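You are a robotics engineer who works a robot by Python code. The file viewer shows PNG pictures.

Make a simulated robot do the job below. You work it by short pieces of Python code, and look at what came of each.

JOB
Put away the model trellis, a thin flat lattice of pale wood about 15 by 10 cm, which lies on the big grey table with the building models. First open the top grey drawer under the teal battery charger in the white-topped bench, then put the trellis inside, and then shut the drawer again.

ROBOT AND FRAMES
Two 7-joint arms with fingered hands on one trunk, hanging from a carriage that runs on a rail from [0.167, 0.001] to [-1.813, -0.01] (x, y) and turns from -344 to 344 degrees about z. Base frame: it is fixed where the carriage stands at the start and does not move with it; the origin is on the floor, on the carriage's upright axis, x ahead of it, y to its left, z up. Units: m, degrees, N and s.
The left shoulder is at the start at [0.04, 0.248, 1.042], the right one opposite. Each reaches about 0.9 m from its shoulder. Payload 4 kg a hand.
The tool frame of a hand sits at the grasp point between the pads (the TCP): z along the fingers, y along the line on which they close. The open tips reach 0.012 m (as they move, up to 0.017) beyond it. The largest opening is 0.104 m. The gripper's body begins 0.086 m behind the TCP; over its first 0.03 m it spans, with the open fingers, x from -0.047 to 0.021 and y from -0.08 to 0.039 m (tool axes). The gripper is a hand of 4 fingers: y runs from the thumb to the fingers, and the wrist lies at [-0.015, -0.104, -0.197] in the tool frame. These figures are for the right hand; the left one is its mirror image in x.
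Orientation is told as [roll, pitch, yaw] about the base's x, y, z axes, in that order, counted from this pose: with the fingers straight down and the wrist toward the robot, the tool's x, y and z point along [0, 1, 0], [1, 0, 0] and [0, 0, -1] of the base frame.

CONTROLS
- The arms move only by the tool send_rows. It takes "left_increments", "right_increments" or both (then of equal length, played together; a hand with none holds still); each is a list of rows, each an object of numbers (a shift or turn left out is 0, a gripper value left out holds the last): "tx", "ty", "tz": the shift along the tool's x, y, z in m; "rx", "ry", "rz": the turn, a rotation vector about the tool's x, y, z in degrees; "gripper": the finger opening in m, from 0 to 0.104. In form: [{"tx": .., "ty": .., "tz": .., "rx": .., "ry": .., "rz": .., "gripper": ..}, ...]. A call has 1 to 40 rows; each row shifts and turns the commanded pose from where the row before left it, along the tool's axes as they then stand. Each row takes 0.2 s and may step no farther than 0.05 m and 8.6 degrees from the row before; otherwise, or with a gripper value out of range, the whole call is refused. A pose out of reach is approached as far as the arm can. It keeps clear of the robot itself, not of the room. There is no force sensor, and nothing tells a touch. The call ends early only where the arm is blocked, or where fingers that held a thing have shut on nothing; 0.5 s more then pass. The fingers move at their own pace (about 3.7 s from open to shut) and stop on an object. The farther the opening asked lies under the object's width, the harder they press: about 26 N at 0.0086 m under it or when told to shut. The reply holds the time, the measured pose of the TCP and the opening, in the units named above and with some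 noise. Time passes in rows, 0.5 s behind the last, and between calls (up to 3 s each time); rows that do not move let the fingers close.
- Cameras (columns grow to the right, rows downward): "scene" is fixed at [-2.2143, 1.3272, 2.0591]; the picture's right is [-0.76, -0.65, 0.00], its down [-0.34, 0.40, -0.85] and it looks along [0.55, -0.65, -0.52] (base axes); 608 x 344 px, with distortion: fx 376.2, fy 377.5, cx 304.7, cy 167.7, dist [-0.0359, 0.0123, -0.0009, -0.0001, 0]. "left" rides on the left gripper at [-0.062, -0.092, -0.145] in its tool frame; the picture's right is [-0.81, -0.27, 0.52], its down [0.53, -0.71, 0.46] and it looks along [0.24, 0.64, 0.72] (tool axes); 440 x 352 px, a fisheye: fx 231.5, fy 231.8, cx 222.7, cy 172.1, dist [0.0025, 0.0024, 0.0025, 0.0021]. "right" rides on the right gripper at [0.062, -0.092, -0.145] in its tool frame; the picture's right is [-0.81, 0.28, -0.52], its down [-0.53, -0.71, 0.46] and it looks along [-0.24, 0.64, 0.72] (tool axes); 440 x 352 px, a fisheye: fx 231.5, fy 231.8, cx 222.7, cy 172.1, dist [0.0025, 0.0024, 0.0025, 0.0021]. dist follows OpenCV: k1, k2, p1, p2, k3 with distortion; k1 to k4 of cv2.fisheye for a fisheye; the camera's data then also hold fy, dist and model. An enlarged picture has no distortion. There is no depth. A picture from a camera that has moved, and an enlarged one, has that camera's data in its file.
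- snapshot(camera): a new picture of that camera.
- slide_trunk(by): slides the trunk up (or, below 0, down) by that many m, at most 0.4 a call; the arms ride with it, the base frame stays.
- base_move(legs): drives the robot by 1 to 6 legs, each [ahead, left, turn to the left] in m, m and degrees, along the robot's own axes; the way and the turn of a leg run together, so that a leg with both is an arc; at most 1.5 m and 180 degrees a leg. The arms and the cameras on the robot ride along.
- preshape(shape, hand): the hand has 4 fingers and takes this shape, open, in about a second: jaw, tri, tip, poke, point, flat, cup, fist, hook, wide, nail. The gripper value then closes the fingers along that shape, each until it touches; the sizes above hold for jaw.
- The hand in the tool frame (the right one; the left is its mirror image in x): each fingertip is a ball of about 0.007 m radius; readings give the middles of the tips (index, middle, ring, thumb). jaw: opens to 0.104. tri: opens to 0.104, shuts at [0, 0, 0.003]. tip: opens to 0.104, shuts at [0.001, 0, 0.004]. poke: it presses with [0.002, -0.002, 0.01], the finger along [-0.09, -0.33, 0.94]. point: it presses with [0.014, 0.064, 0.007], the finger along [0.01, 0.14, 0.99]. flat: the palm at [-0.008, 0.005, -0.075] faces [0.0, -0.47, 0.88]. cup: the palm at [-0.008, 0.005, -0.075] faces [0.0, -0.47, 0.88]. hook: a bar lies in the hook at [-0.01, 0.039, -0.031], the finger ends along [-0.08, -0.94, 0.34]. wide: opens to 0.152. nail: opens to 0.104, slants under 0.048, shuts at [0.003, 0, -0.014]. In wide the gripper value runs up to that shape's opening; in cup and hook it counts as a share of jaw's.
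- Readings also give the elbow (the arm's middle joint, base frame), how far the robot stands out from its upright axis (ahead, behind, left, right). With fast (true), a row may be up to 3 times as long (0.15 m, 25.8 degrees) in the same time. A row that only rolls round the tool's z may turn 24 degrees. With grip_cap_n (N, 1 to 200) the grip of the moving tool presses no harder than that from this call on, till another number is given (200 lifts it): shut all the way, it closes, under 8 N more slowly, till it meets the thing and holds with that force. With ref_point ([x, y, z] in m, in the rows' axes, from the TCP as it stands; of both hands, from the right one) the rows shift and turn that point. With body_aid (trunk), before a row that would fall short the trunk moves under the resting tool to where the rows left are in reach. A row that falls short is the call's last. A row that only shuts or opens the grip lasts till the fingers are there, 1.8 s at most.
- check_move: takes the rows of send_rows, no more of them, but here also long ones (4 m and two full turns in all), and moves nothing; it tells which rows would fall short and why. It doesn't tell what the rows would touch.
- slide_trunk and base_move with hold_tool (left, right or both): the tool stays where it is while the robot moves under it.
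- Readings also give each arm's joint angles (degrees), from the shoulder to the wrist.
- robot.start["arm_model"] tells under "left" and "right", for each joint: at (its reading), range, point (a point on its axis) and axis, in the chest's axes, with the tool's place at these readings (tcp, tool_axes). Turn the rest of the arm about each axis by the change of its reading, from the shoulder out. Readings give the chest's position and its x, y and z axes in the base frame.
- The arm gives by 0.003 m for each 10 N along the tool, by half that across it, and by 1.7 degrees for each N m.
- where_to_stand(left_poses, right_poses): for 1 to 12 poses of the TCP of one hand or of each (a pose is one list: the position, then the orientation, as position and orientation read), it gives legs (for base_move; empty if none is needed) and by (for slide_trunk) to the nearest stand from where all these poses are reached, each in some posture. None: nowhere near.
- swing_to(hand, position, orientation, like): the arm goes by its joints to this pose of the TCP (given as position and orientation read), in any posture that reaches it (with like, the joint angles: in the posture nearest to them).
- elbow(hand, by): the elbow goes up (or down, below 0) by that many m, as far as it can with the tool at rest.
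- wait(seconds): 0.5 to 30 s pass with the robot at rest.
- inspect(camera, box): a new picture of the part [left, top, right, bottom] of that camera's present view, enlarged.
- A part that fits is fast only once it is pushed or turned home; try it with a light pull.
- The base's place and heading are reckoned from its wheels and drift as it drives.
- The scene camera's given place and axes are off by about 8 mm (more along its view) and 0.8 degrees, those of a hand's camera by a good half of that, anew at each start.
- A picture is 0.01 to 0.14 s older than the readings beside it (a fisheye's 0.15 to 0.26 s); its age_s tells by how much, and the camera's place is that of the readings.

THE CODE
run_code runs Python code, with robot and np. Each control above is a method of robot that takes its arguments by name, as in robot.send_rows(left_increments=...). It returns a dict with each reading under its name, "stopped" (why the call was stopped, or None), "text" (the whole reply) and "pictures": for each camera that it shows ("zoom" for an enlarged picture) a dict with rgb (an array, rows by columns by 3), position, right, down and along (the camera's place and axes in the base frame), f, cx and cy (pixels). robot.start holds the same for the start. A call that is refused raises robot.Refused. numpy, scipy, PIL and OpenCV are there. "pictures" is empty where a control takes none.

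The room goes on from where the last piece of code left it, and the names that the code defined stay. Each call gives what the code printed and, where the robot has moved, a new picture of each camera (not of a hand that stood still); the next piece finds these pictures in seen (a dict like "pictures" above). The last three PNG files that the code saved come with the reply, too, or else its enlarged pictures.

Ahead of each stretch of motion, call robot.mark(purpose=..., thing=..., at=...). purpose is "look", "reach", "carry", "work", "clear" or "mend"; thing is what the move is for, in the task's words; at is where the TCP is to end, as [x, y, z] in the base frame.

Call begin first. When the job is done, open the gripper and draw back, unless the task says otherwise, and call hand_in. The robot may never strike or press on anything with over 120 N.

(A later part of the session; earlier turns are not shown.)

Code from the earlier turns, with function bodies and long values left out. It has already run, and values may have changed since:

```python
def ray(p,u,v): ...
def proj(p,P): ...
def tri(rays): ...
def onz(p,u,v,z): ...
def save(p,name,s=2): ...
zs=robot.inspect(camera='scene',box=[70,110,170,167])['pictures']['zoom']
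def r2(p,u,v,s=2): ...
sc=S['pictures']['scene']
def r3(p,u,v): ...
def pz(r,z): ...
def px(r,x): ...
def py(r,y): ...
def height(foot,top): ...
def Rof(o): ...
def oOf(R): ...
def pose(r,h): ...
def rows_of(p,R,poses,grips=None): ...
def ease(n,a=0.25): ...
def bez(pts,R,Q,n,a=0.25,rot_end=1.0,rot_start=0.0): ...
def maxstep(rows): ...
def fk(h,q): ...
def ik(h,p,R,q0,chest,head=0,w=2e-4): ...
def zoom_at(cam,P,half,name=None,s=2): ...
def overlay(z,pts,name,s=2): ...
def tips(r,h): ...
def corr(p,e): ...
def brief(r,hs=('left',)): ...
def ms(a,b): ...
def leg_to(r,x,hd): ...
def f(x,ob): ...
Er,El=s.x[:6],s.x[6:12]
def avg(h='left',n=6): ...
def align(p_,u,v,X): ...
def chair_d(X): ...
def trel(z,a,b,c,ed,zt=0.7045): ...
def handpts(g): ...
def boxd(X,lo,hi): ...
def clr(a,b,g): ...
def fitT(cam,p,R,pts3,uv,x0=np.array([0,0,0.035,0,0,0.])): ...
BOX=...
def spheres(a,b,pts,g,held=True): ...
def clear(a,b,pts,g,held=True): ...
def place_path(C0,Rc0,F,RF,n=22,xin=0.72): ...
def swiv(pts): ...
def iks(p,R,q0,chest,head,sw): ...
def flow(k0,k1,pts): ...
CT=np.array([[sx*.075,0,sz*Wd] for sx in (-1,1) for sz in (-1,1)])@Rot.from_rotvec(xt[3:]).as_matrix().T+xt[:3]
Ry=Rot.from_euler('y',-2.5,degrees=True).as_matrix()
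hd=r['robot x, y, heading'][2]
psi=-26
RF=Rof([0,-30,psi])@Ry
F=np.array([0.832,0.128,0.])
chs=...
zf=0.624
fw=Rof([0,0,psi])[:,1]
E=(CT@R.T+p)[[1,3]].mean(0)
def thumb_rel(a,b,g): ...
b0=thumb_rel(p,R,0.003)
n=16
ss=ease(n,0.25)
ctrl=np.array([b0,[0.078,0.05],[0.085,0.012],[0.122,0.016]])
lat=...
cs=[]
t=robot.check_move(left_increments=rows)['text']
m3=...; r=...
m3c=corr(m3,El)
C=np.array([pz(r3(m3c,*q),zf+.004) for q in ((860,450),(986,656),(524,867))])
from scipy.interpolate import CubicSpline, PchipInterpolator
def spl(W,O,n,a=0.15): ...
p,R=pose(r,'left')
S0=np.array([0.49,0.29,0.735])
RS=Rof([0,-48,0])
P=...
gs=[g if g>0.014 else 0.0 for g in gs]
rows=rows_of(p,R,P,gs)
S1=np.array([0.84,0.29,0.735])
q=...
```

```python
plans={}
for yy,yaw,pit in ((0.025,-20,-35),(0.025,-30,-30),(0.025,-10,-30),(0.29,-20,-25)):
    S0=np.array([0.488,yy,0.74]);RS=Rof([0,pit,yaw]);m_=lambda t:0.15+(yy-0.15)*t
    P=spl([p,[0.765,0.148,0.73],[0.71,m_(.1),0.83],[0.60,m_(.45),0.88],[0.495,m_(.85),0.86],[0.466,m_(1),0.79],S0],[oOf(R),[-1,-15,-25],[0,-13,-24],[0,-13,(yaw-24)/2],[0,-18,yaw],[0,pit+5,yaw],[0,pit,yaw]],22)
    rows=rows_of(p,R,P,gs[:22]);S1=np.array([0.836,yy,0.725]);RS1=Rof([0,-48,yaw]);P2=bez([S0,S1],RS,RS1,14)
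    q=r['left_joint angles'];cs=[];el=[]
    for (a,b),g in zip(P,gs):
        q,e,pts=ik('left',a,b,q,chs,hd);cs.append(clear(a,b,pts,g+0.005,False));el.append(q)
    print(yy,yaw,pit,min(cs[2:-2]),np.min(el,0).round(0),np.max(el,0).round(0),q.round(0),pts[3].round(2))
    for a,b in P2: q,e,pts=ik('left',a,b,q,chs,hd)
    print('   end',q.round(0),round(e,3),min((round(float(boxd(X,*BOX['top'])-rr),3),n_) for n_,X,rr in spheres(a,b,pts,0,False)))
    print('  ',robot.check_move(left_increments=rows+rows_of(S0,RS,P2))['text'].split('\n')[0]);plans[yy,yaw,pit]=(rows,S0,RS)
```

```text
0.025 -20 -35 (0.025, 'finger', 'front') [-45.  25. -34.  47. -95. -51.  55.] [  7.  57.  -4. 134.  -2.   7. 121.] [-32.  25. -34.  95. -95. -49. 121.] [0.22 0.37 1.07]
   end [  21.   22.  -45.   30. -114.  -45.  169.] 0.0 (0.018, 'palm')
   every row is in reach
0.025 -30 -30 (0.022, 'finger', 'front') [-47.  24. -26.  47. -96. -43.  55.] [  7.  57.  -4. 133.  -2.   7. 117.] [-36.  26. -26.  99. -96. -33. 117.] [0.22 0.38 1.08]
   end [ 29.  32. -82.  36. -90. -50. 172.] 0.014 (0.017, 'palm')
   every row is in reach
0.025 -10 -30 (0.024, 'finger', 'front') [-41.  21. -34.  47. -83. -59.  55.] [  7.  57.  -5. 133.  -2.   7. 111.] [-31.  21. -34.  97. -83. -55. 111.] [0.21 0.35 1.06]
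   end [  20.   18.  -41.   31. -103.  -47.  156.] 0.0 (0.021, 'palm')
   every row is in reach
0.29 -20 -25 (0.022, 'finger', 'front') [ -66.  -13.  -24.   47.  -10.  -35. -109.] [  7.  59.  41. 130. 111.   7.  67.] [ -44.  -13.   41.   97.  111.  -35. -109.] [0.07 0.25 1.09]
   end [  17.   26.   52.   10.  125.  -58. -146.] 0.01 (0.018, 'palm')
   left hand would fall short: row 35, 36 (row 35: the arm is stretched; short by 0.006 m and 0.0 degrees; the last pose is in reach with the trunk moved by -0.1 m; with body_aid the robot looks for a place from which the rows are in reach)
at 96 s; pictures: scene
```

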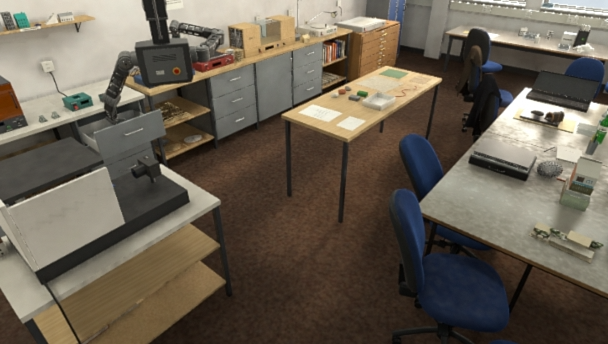

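```python
yy,yaw,pit=0.025,-10,-46
S0=np.array([0.494,yy,0.728]);RS=Rof([0,pit,yaw]);m_=lambda t:0.15+(yy-0.15)*t
P=spl([p,[0.765,0.148,0.73],[0.71,m_(.1),0.83],[0.60,m_(.45),0.88],[0.495,m_(.85),0.86],[0.464,m_(1),0.785],S0],[oOf(R),[-1,-15,-25],[0,-13,-24],[0,-13,-17],[0,-21,yaw],[0,pit+8,yaw],[0,pit,yaw]],22)
rows=rows_of(p,R,P,gs[:22]);print(maxstep(rows))
q=r['left_joint angles'];cs=[]
for (a,b),g in zip(P,gs):
    q,e,pts=ik('left',a,b,q,chs,hd);cs.append(clear(a,b,pts,g+0.005,False))
print(cs)
t=robot.check_move(left_increments=rows+rows_of(S0,RS,bez([S0,[0.84,yy,0.728]],RS,RS,14)))['text'];print(t)
if t.startswith('every') and min(cs[2:-2])[0]>0.02:
    robot.mark(purpose='clear',thing='model trellis',at=P[8][0].tolist())
    robot.mark(purpose='reach',thing='top grey drawer',at=S0.tolist())
    r=robot.send_rows(left_increments=rows,grip_cap_n=200);brief(r)
    y3=zoom_at('scene',[0.65,0.15,0.8],45,'c.png')
```

```text
(np.float64(0.03195605953465415), np.float64(7.116099932470753))
[(0.016, 'finger', 'tiles'), (0.021, 'finger', 'tiles'), (0.033, 'palm', 'top'), (0.025, 'palm', 'top'), (0.034, 'finger', 'top'), (0.039, 'finger', 'top'), (0.054, 'finger', 'top'), (0.074, 'finger', 'top'), (0.099, 'finger', 'front'), (0.083, 'finger', 'front'), (0.066, 'finger', 'front'), (0.052, 'finger', 'front'), (0.046, 'finger', 'front'), (0.044, 'finger', 'front'), (0.04, 'finger', 'front'), (0.033, 'finger', 'front'), (0.03, 'finger', 'front'), (0.036, 'finger', 'front'), (0.036, 'finger', 'front'), (0.025, 'finger', 'front'), (0.014, 'finger', 'front'), (0.009, 'finger', 'front')]
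every row is in reach
left fingertips at the last pose, as now bent (base frame): [[0.871, 0.01, 0.754], [0.874, 0.026, 0.754], [0.799, 0.057, 0.76], [0.81, 0.03, 0.691]]
stopped None t 101.0 base [0.1095, 0.0002, -31.7] chest [0.1103, -0.0001, 1.3366] out [0.674, 0.154, 0.409, 0.468]
left
  ('position', [0.4944, 0.0238, 0.7308])
  ('orientation', [-0.5, -45.6, -9.8])
  ('grip_width', 0.0)
  ('fingertips', [[-0.0086, 0.0036, 0.0041], [0.0098, 0.0022, 0.0039], [0.0251, -0.0073, -0.0614], [-0.0011, -0.0046, 0.0025]])
  ('joint angles', [-25.1, 17.6, -37.9, 80.3, -104.2, -66.1, 130.8])
  ('elbow', [0.225, 0.3171, 1.0388])
at 101 s; pictures: scene, left, c.png
```

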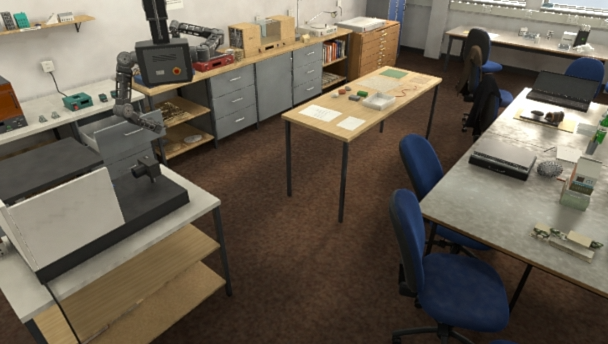

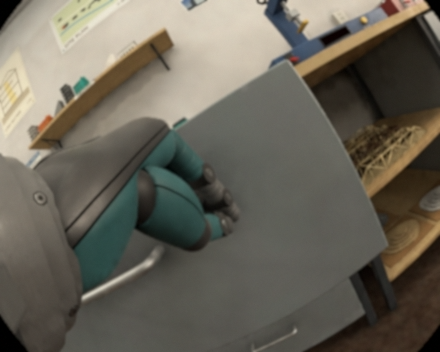

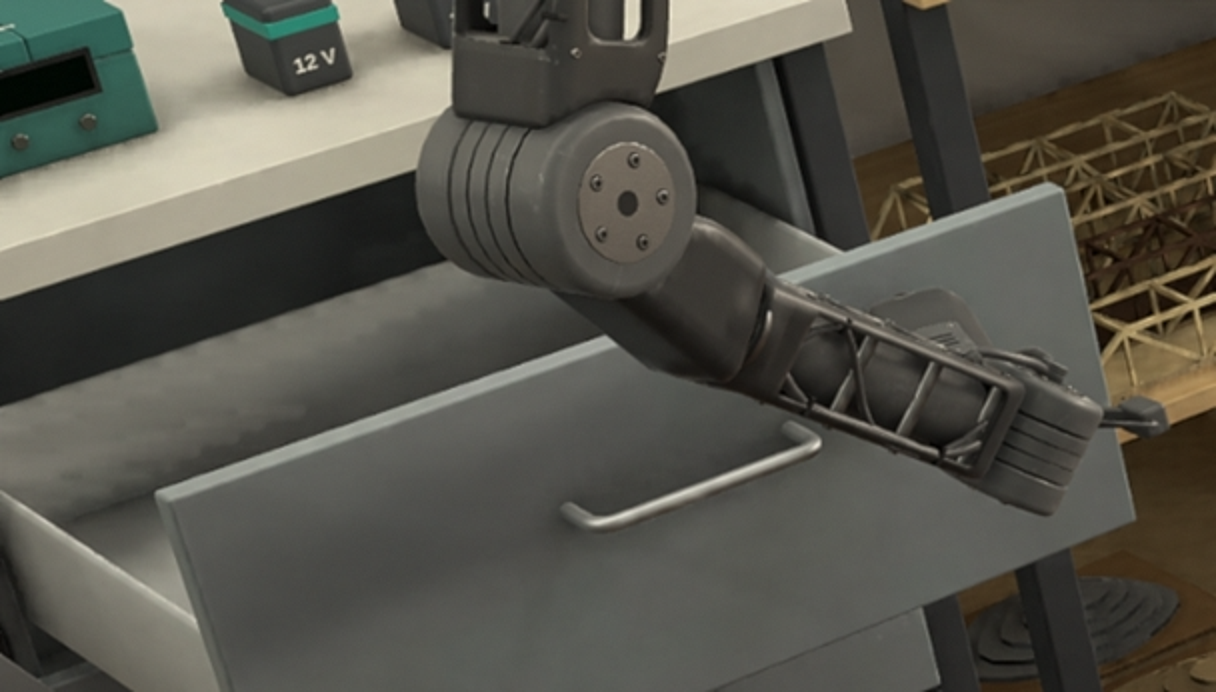

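```python
p,R=pose(r,'left');S1=np.array([0.833,p[1],p[2]-0.002])
rows=rows_of(p,R,bez([p,S1],R,R,22,a=0.38));print(maxstep(rows))
robot.mark(purpose='work',thing='top grey drawer',at=S1.tolist())
r=robot.send_rows(left_increments=rows);brief(r)
c1=robot.inspect(camera='scene',box=[70,110,170,167])['pictures']['zoom'];save(c1,'a.png',2)
c2=robot.inspect(camera='right',box=[0,150,80,230])['pictures']['zoom'];save(c2,'b.png',2)
c3=zoom_at('left',[0.846,-0.10,0.61],40,'c.png')
```

```text
(np.float64(0.021214255368630072), np.float64(1.188689466688274e-14))
stopped None t 105.9 base [0.1095, 0.0002, -31.7] chest [0.1101, 0.0011, 1.3367] out [0.674, 0.094, 0.435, 0.469]
left
  ('position', [0.8298, 0.025, 0.7244])
  ('orientation', [-0.5, -45.7, -9.7])
  ('grip_width', 0.0)
  ('fingertips', [[-0.0093, 0.0027, 0.0039], [0.0095, 0.0001, 0.0021], [0.0254, -0.0059, -0.0613], [-0.0013, -0.0056, 0.0022]])
  ('joint angles', [16.6, 20.2, -36.8, 38.8, -100.5, -43.4, 150.2])
  ('elbow', [0.4247, 0.2129, 1.0461])
at 106 s; pictures: scene, left, a.png, b.png, c.png
```

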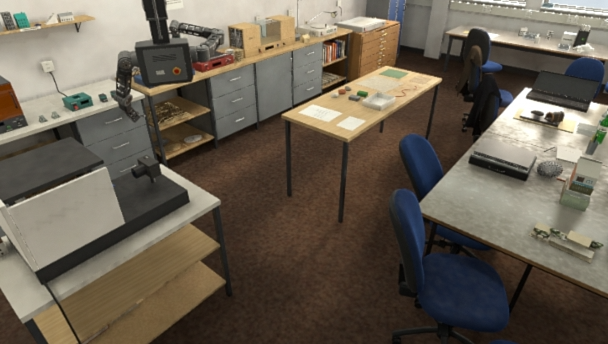

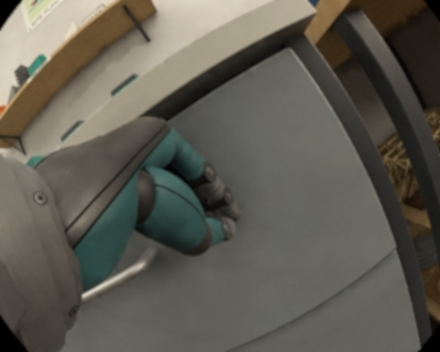

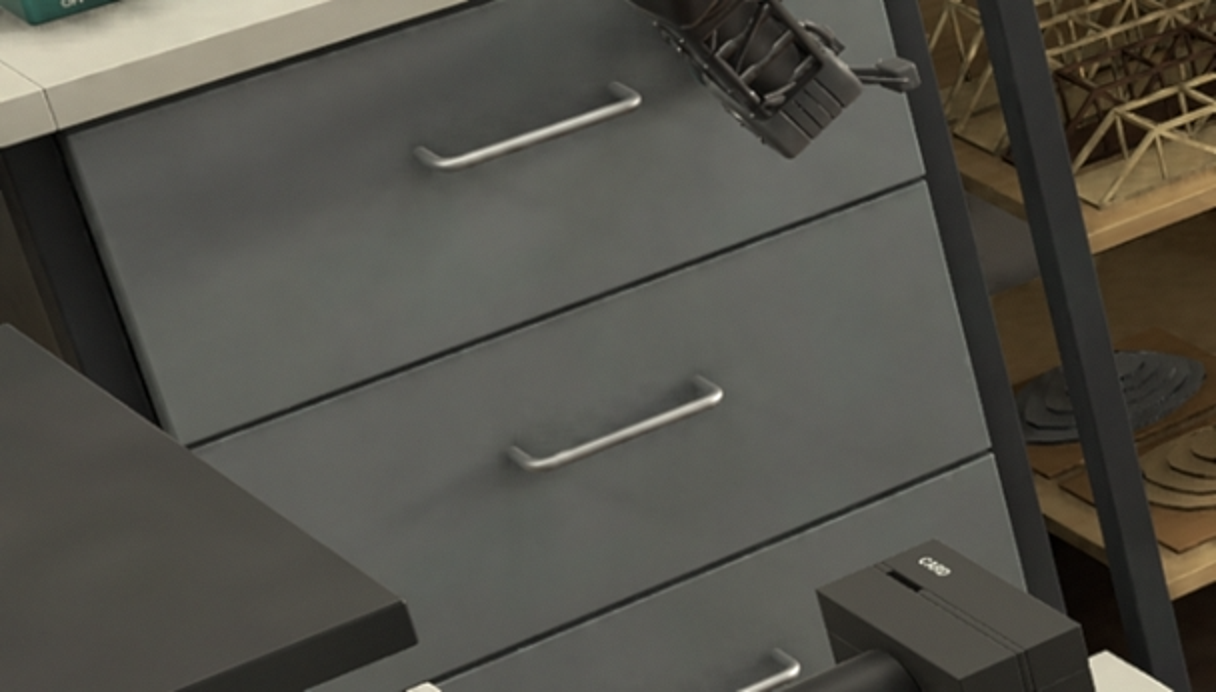

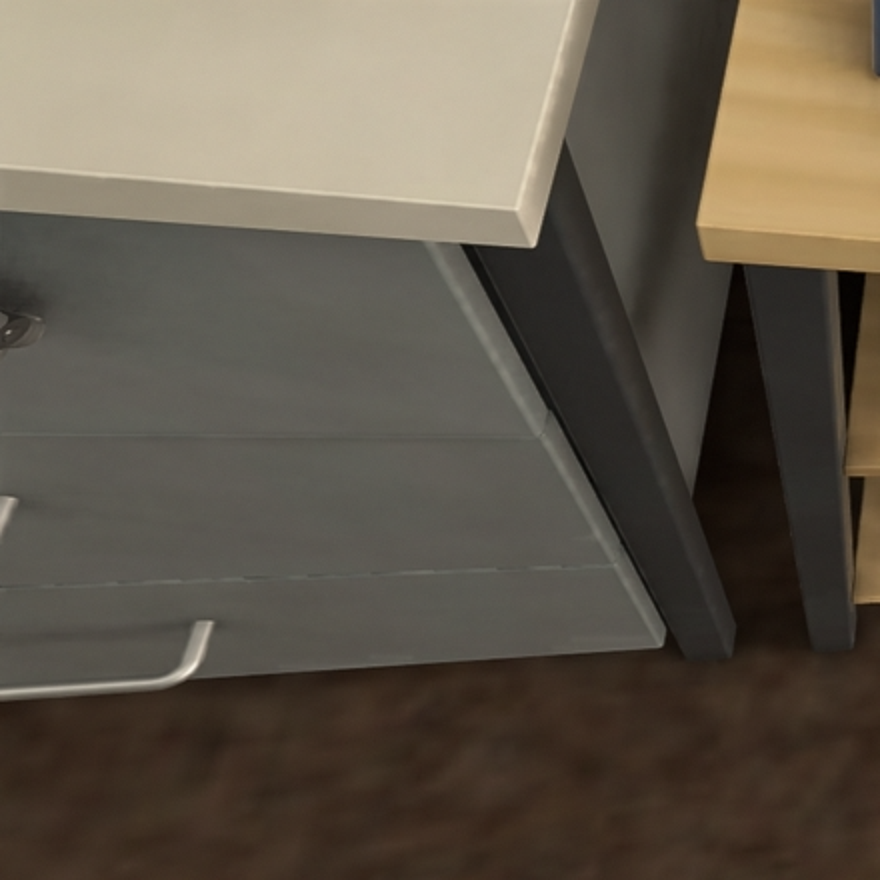

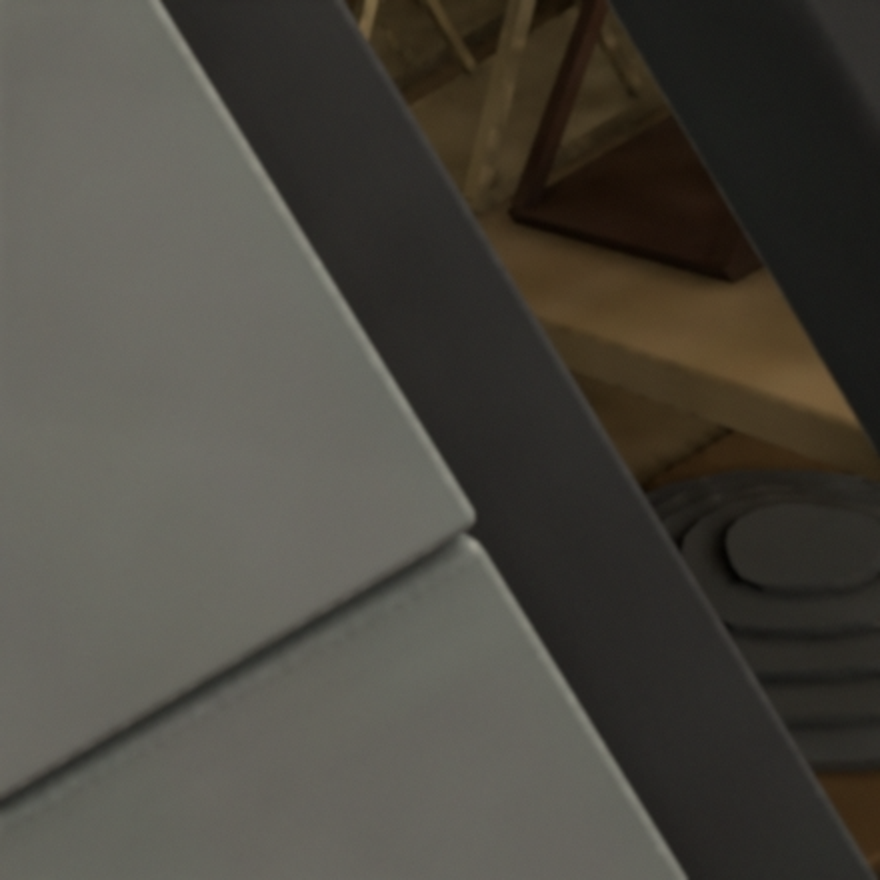

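```python
S2=S1+[0.005,0,0]
robot.mark(purpose='work',thing='top grey drawer',at=S2.tolist())
r=robot.send_rows(left_increments=rows_of(S1,R,[(S1+[0.0025,0,0],R),(S2,R)]));brief(r)
S3=np.array([0.68,0.04,0.83]);R3=Rof([0,-35,-10])
robot.mark(purpose='clear',thing='top grey drawer',at=S3.tolist())
rows=rows_of(S2,R,bez([S2,S2+[-0.09,0,0.02],S3],R,R3,14,a=0.3),[None,None,None]+[0.104]*11)
r=robot.send_rows(left_increments=rows);brief(r)
c1=robot.inspect(camera='scene',box=[70,110,170,167])['pictures']['zoom']
save(np.hstack([zs['rgb'][50:130,420:510],c1['rgb'][50:130,420:510]]),'a.png',7)
c2=robot.inspect(camera='right',box=[0,150,80,230])['pictures']['zoom'];save(c2,'b.png',2)
c4=robot.snapshot(camera='scene')['pictures']['scene'];save(np.vstack([sc['rgb'],c4['rgb']]),'c.png',2)
```

```text
stopped None t 106.8 base [0.1094, 0.0002, -31.7] chest [0.1097, 0.0011, 1.3368] out [0.673, 0.094, 0.436, 0.469]
left
  ('position', [0.8327, 0.0254, 0.7251])
  ('orientation', [-0.4, -45.8, -9.7])
  ('grip_width', 0.0)
  ('fingertips', [[-0.0093, 0.0027, 0.0039], [0.0094, -0.0017, 0.0016], [0.0254, -0.0059, -0.0613], [-0.0013, -0.0056, 0.0022]])
  ('joint angles', [17.9, 19.8, -37.5, 36.7, -101.2, -43.6, 151.6])
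  ('elbow', [0.4259, 0.2053, 1.0489])
stopped None t 110.1 base [0.1095, 0.0002, -31.7] chest [0.1108, -0.0002, 1.3372] out [0.674, 0.109, 0.463, 0.469]
left
  ('position', [0.6776, 0.0397, 0.8276])
  ('orientation', [-0.1, -35.2, -9.8])
  ('grip_width', 0.0977)
  ('fingertips', [[-0.0087, 0.0595, 0.0024], [0.0092, 0.0604, 0.0041], [0.025, -0.007, -0.055], [0.0003, -0.0584, 0.0011]])
  ('joint angles', [-21.2, 26.9, -17.3, 103.0, -63.0, -41.9, 94.1])
  ('elbow', [0.2819, 0.3497, 1.0522])
at 111 s; pictures: scene, left, a.png, b.png, c.png
```

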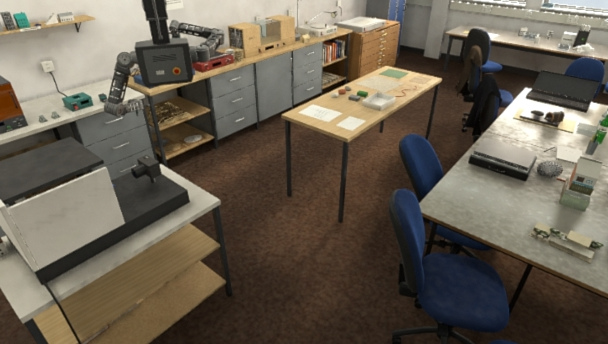

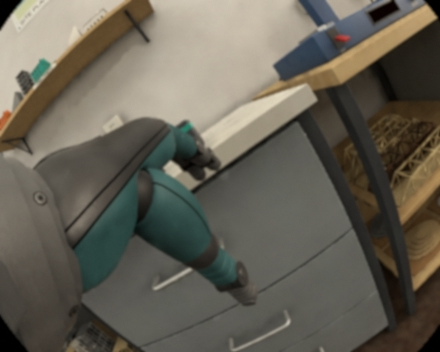

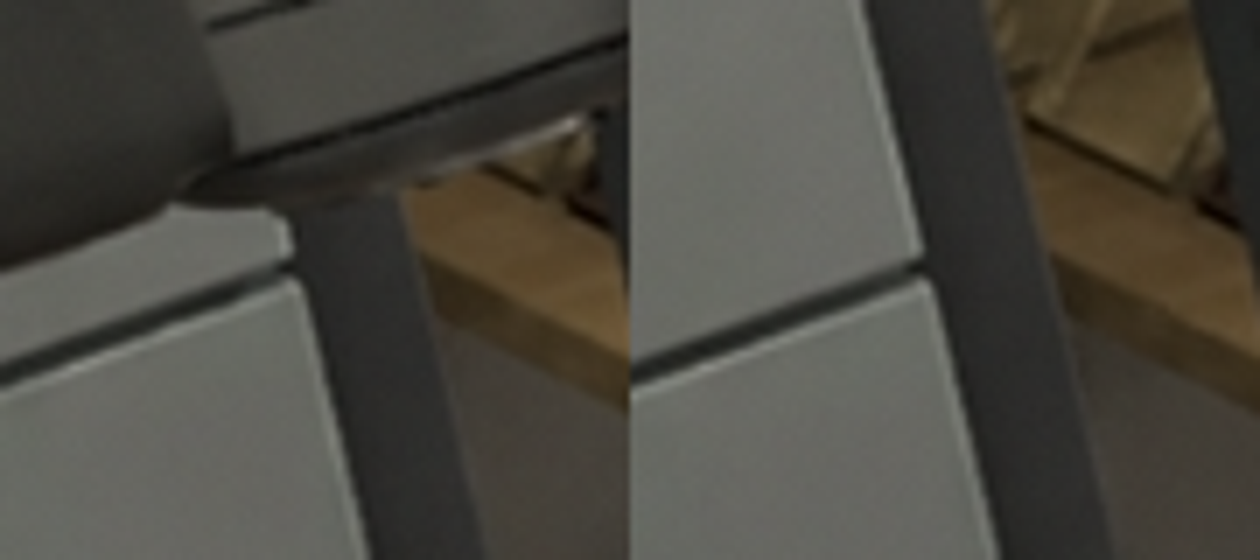

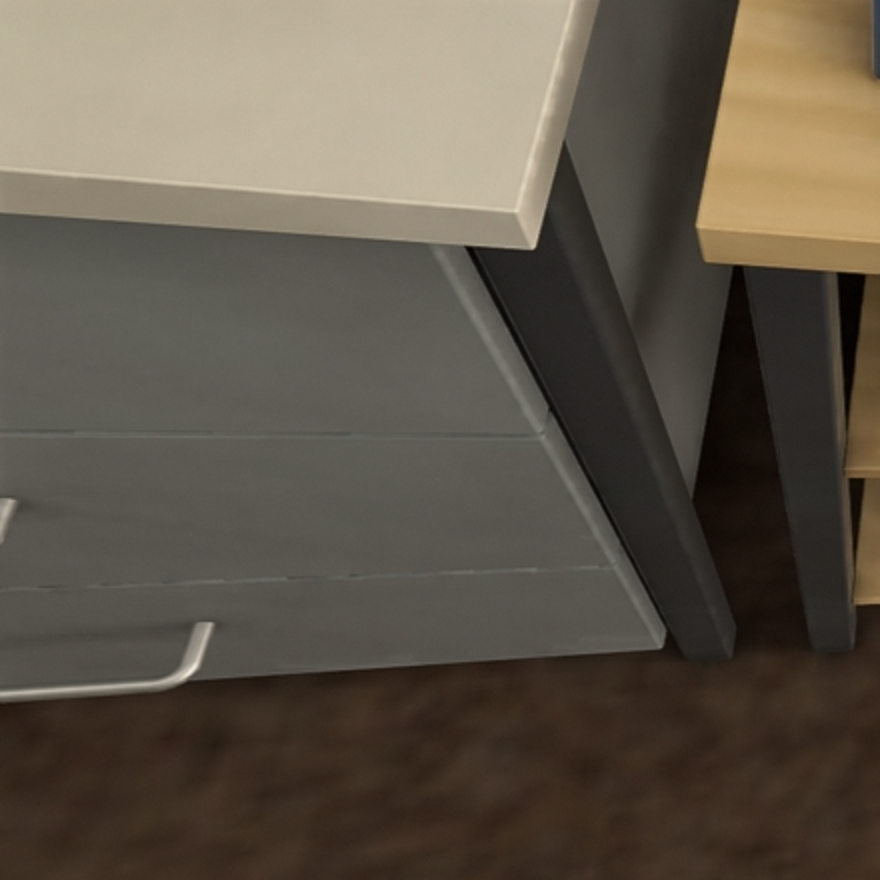

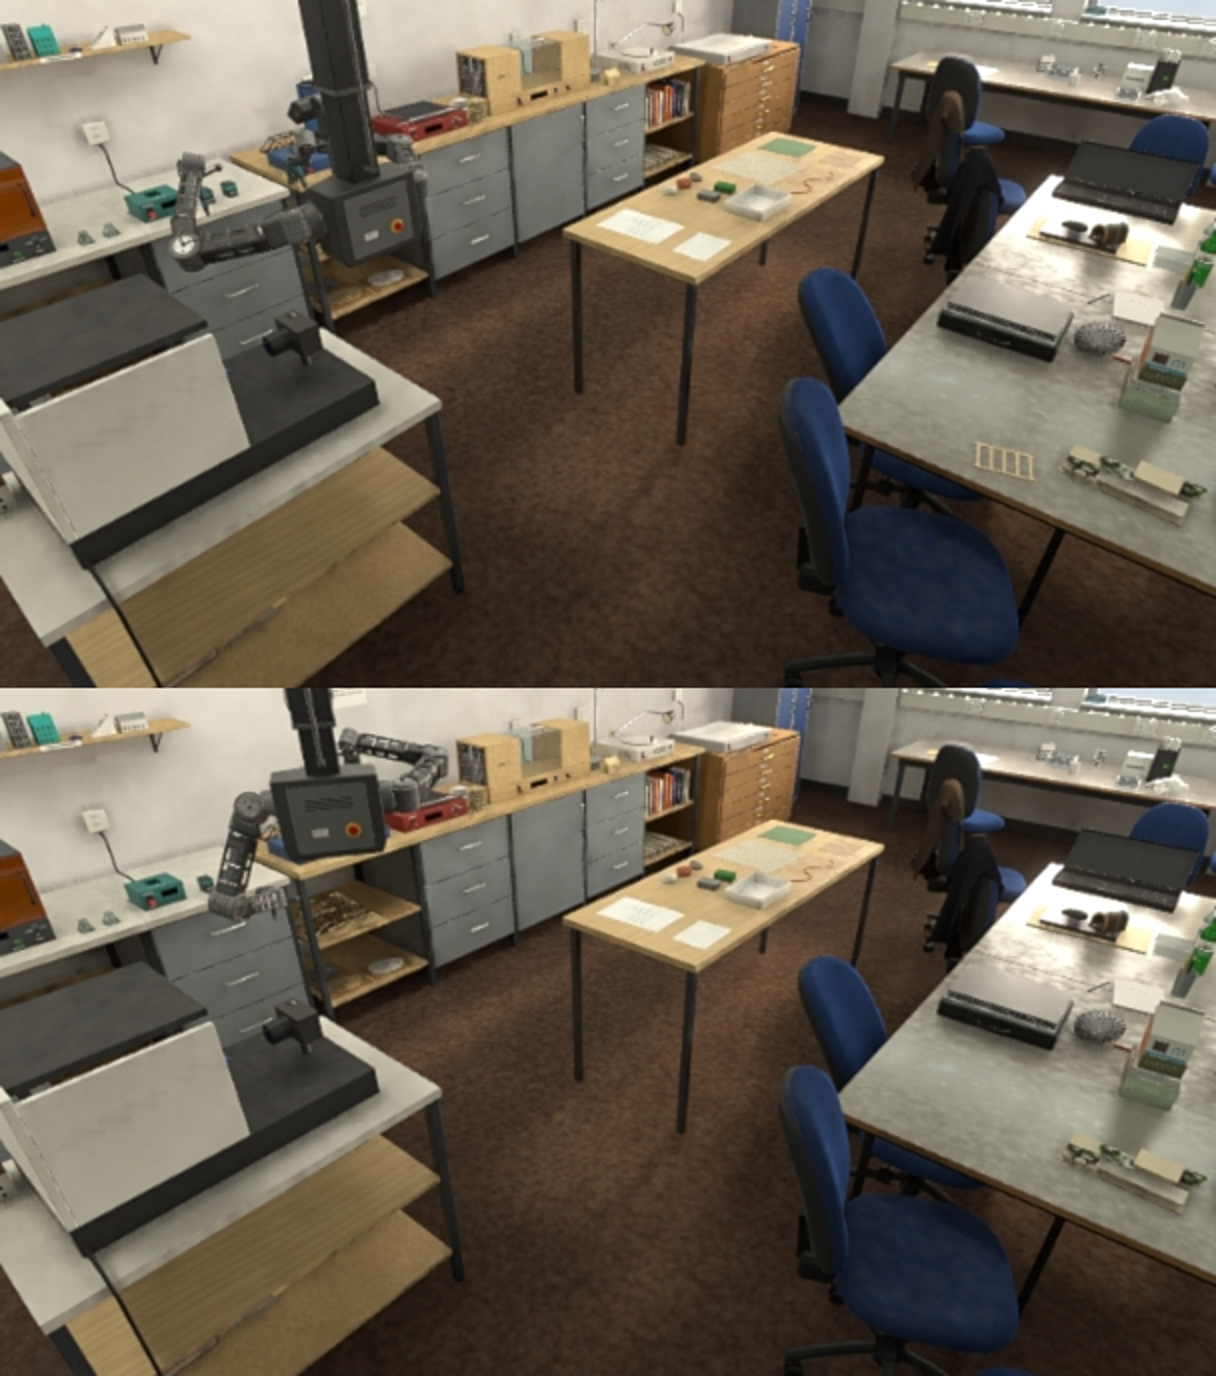

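Request:
hand_in()

```text
Handed in.
```

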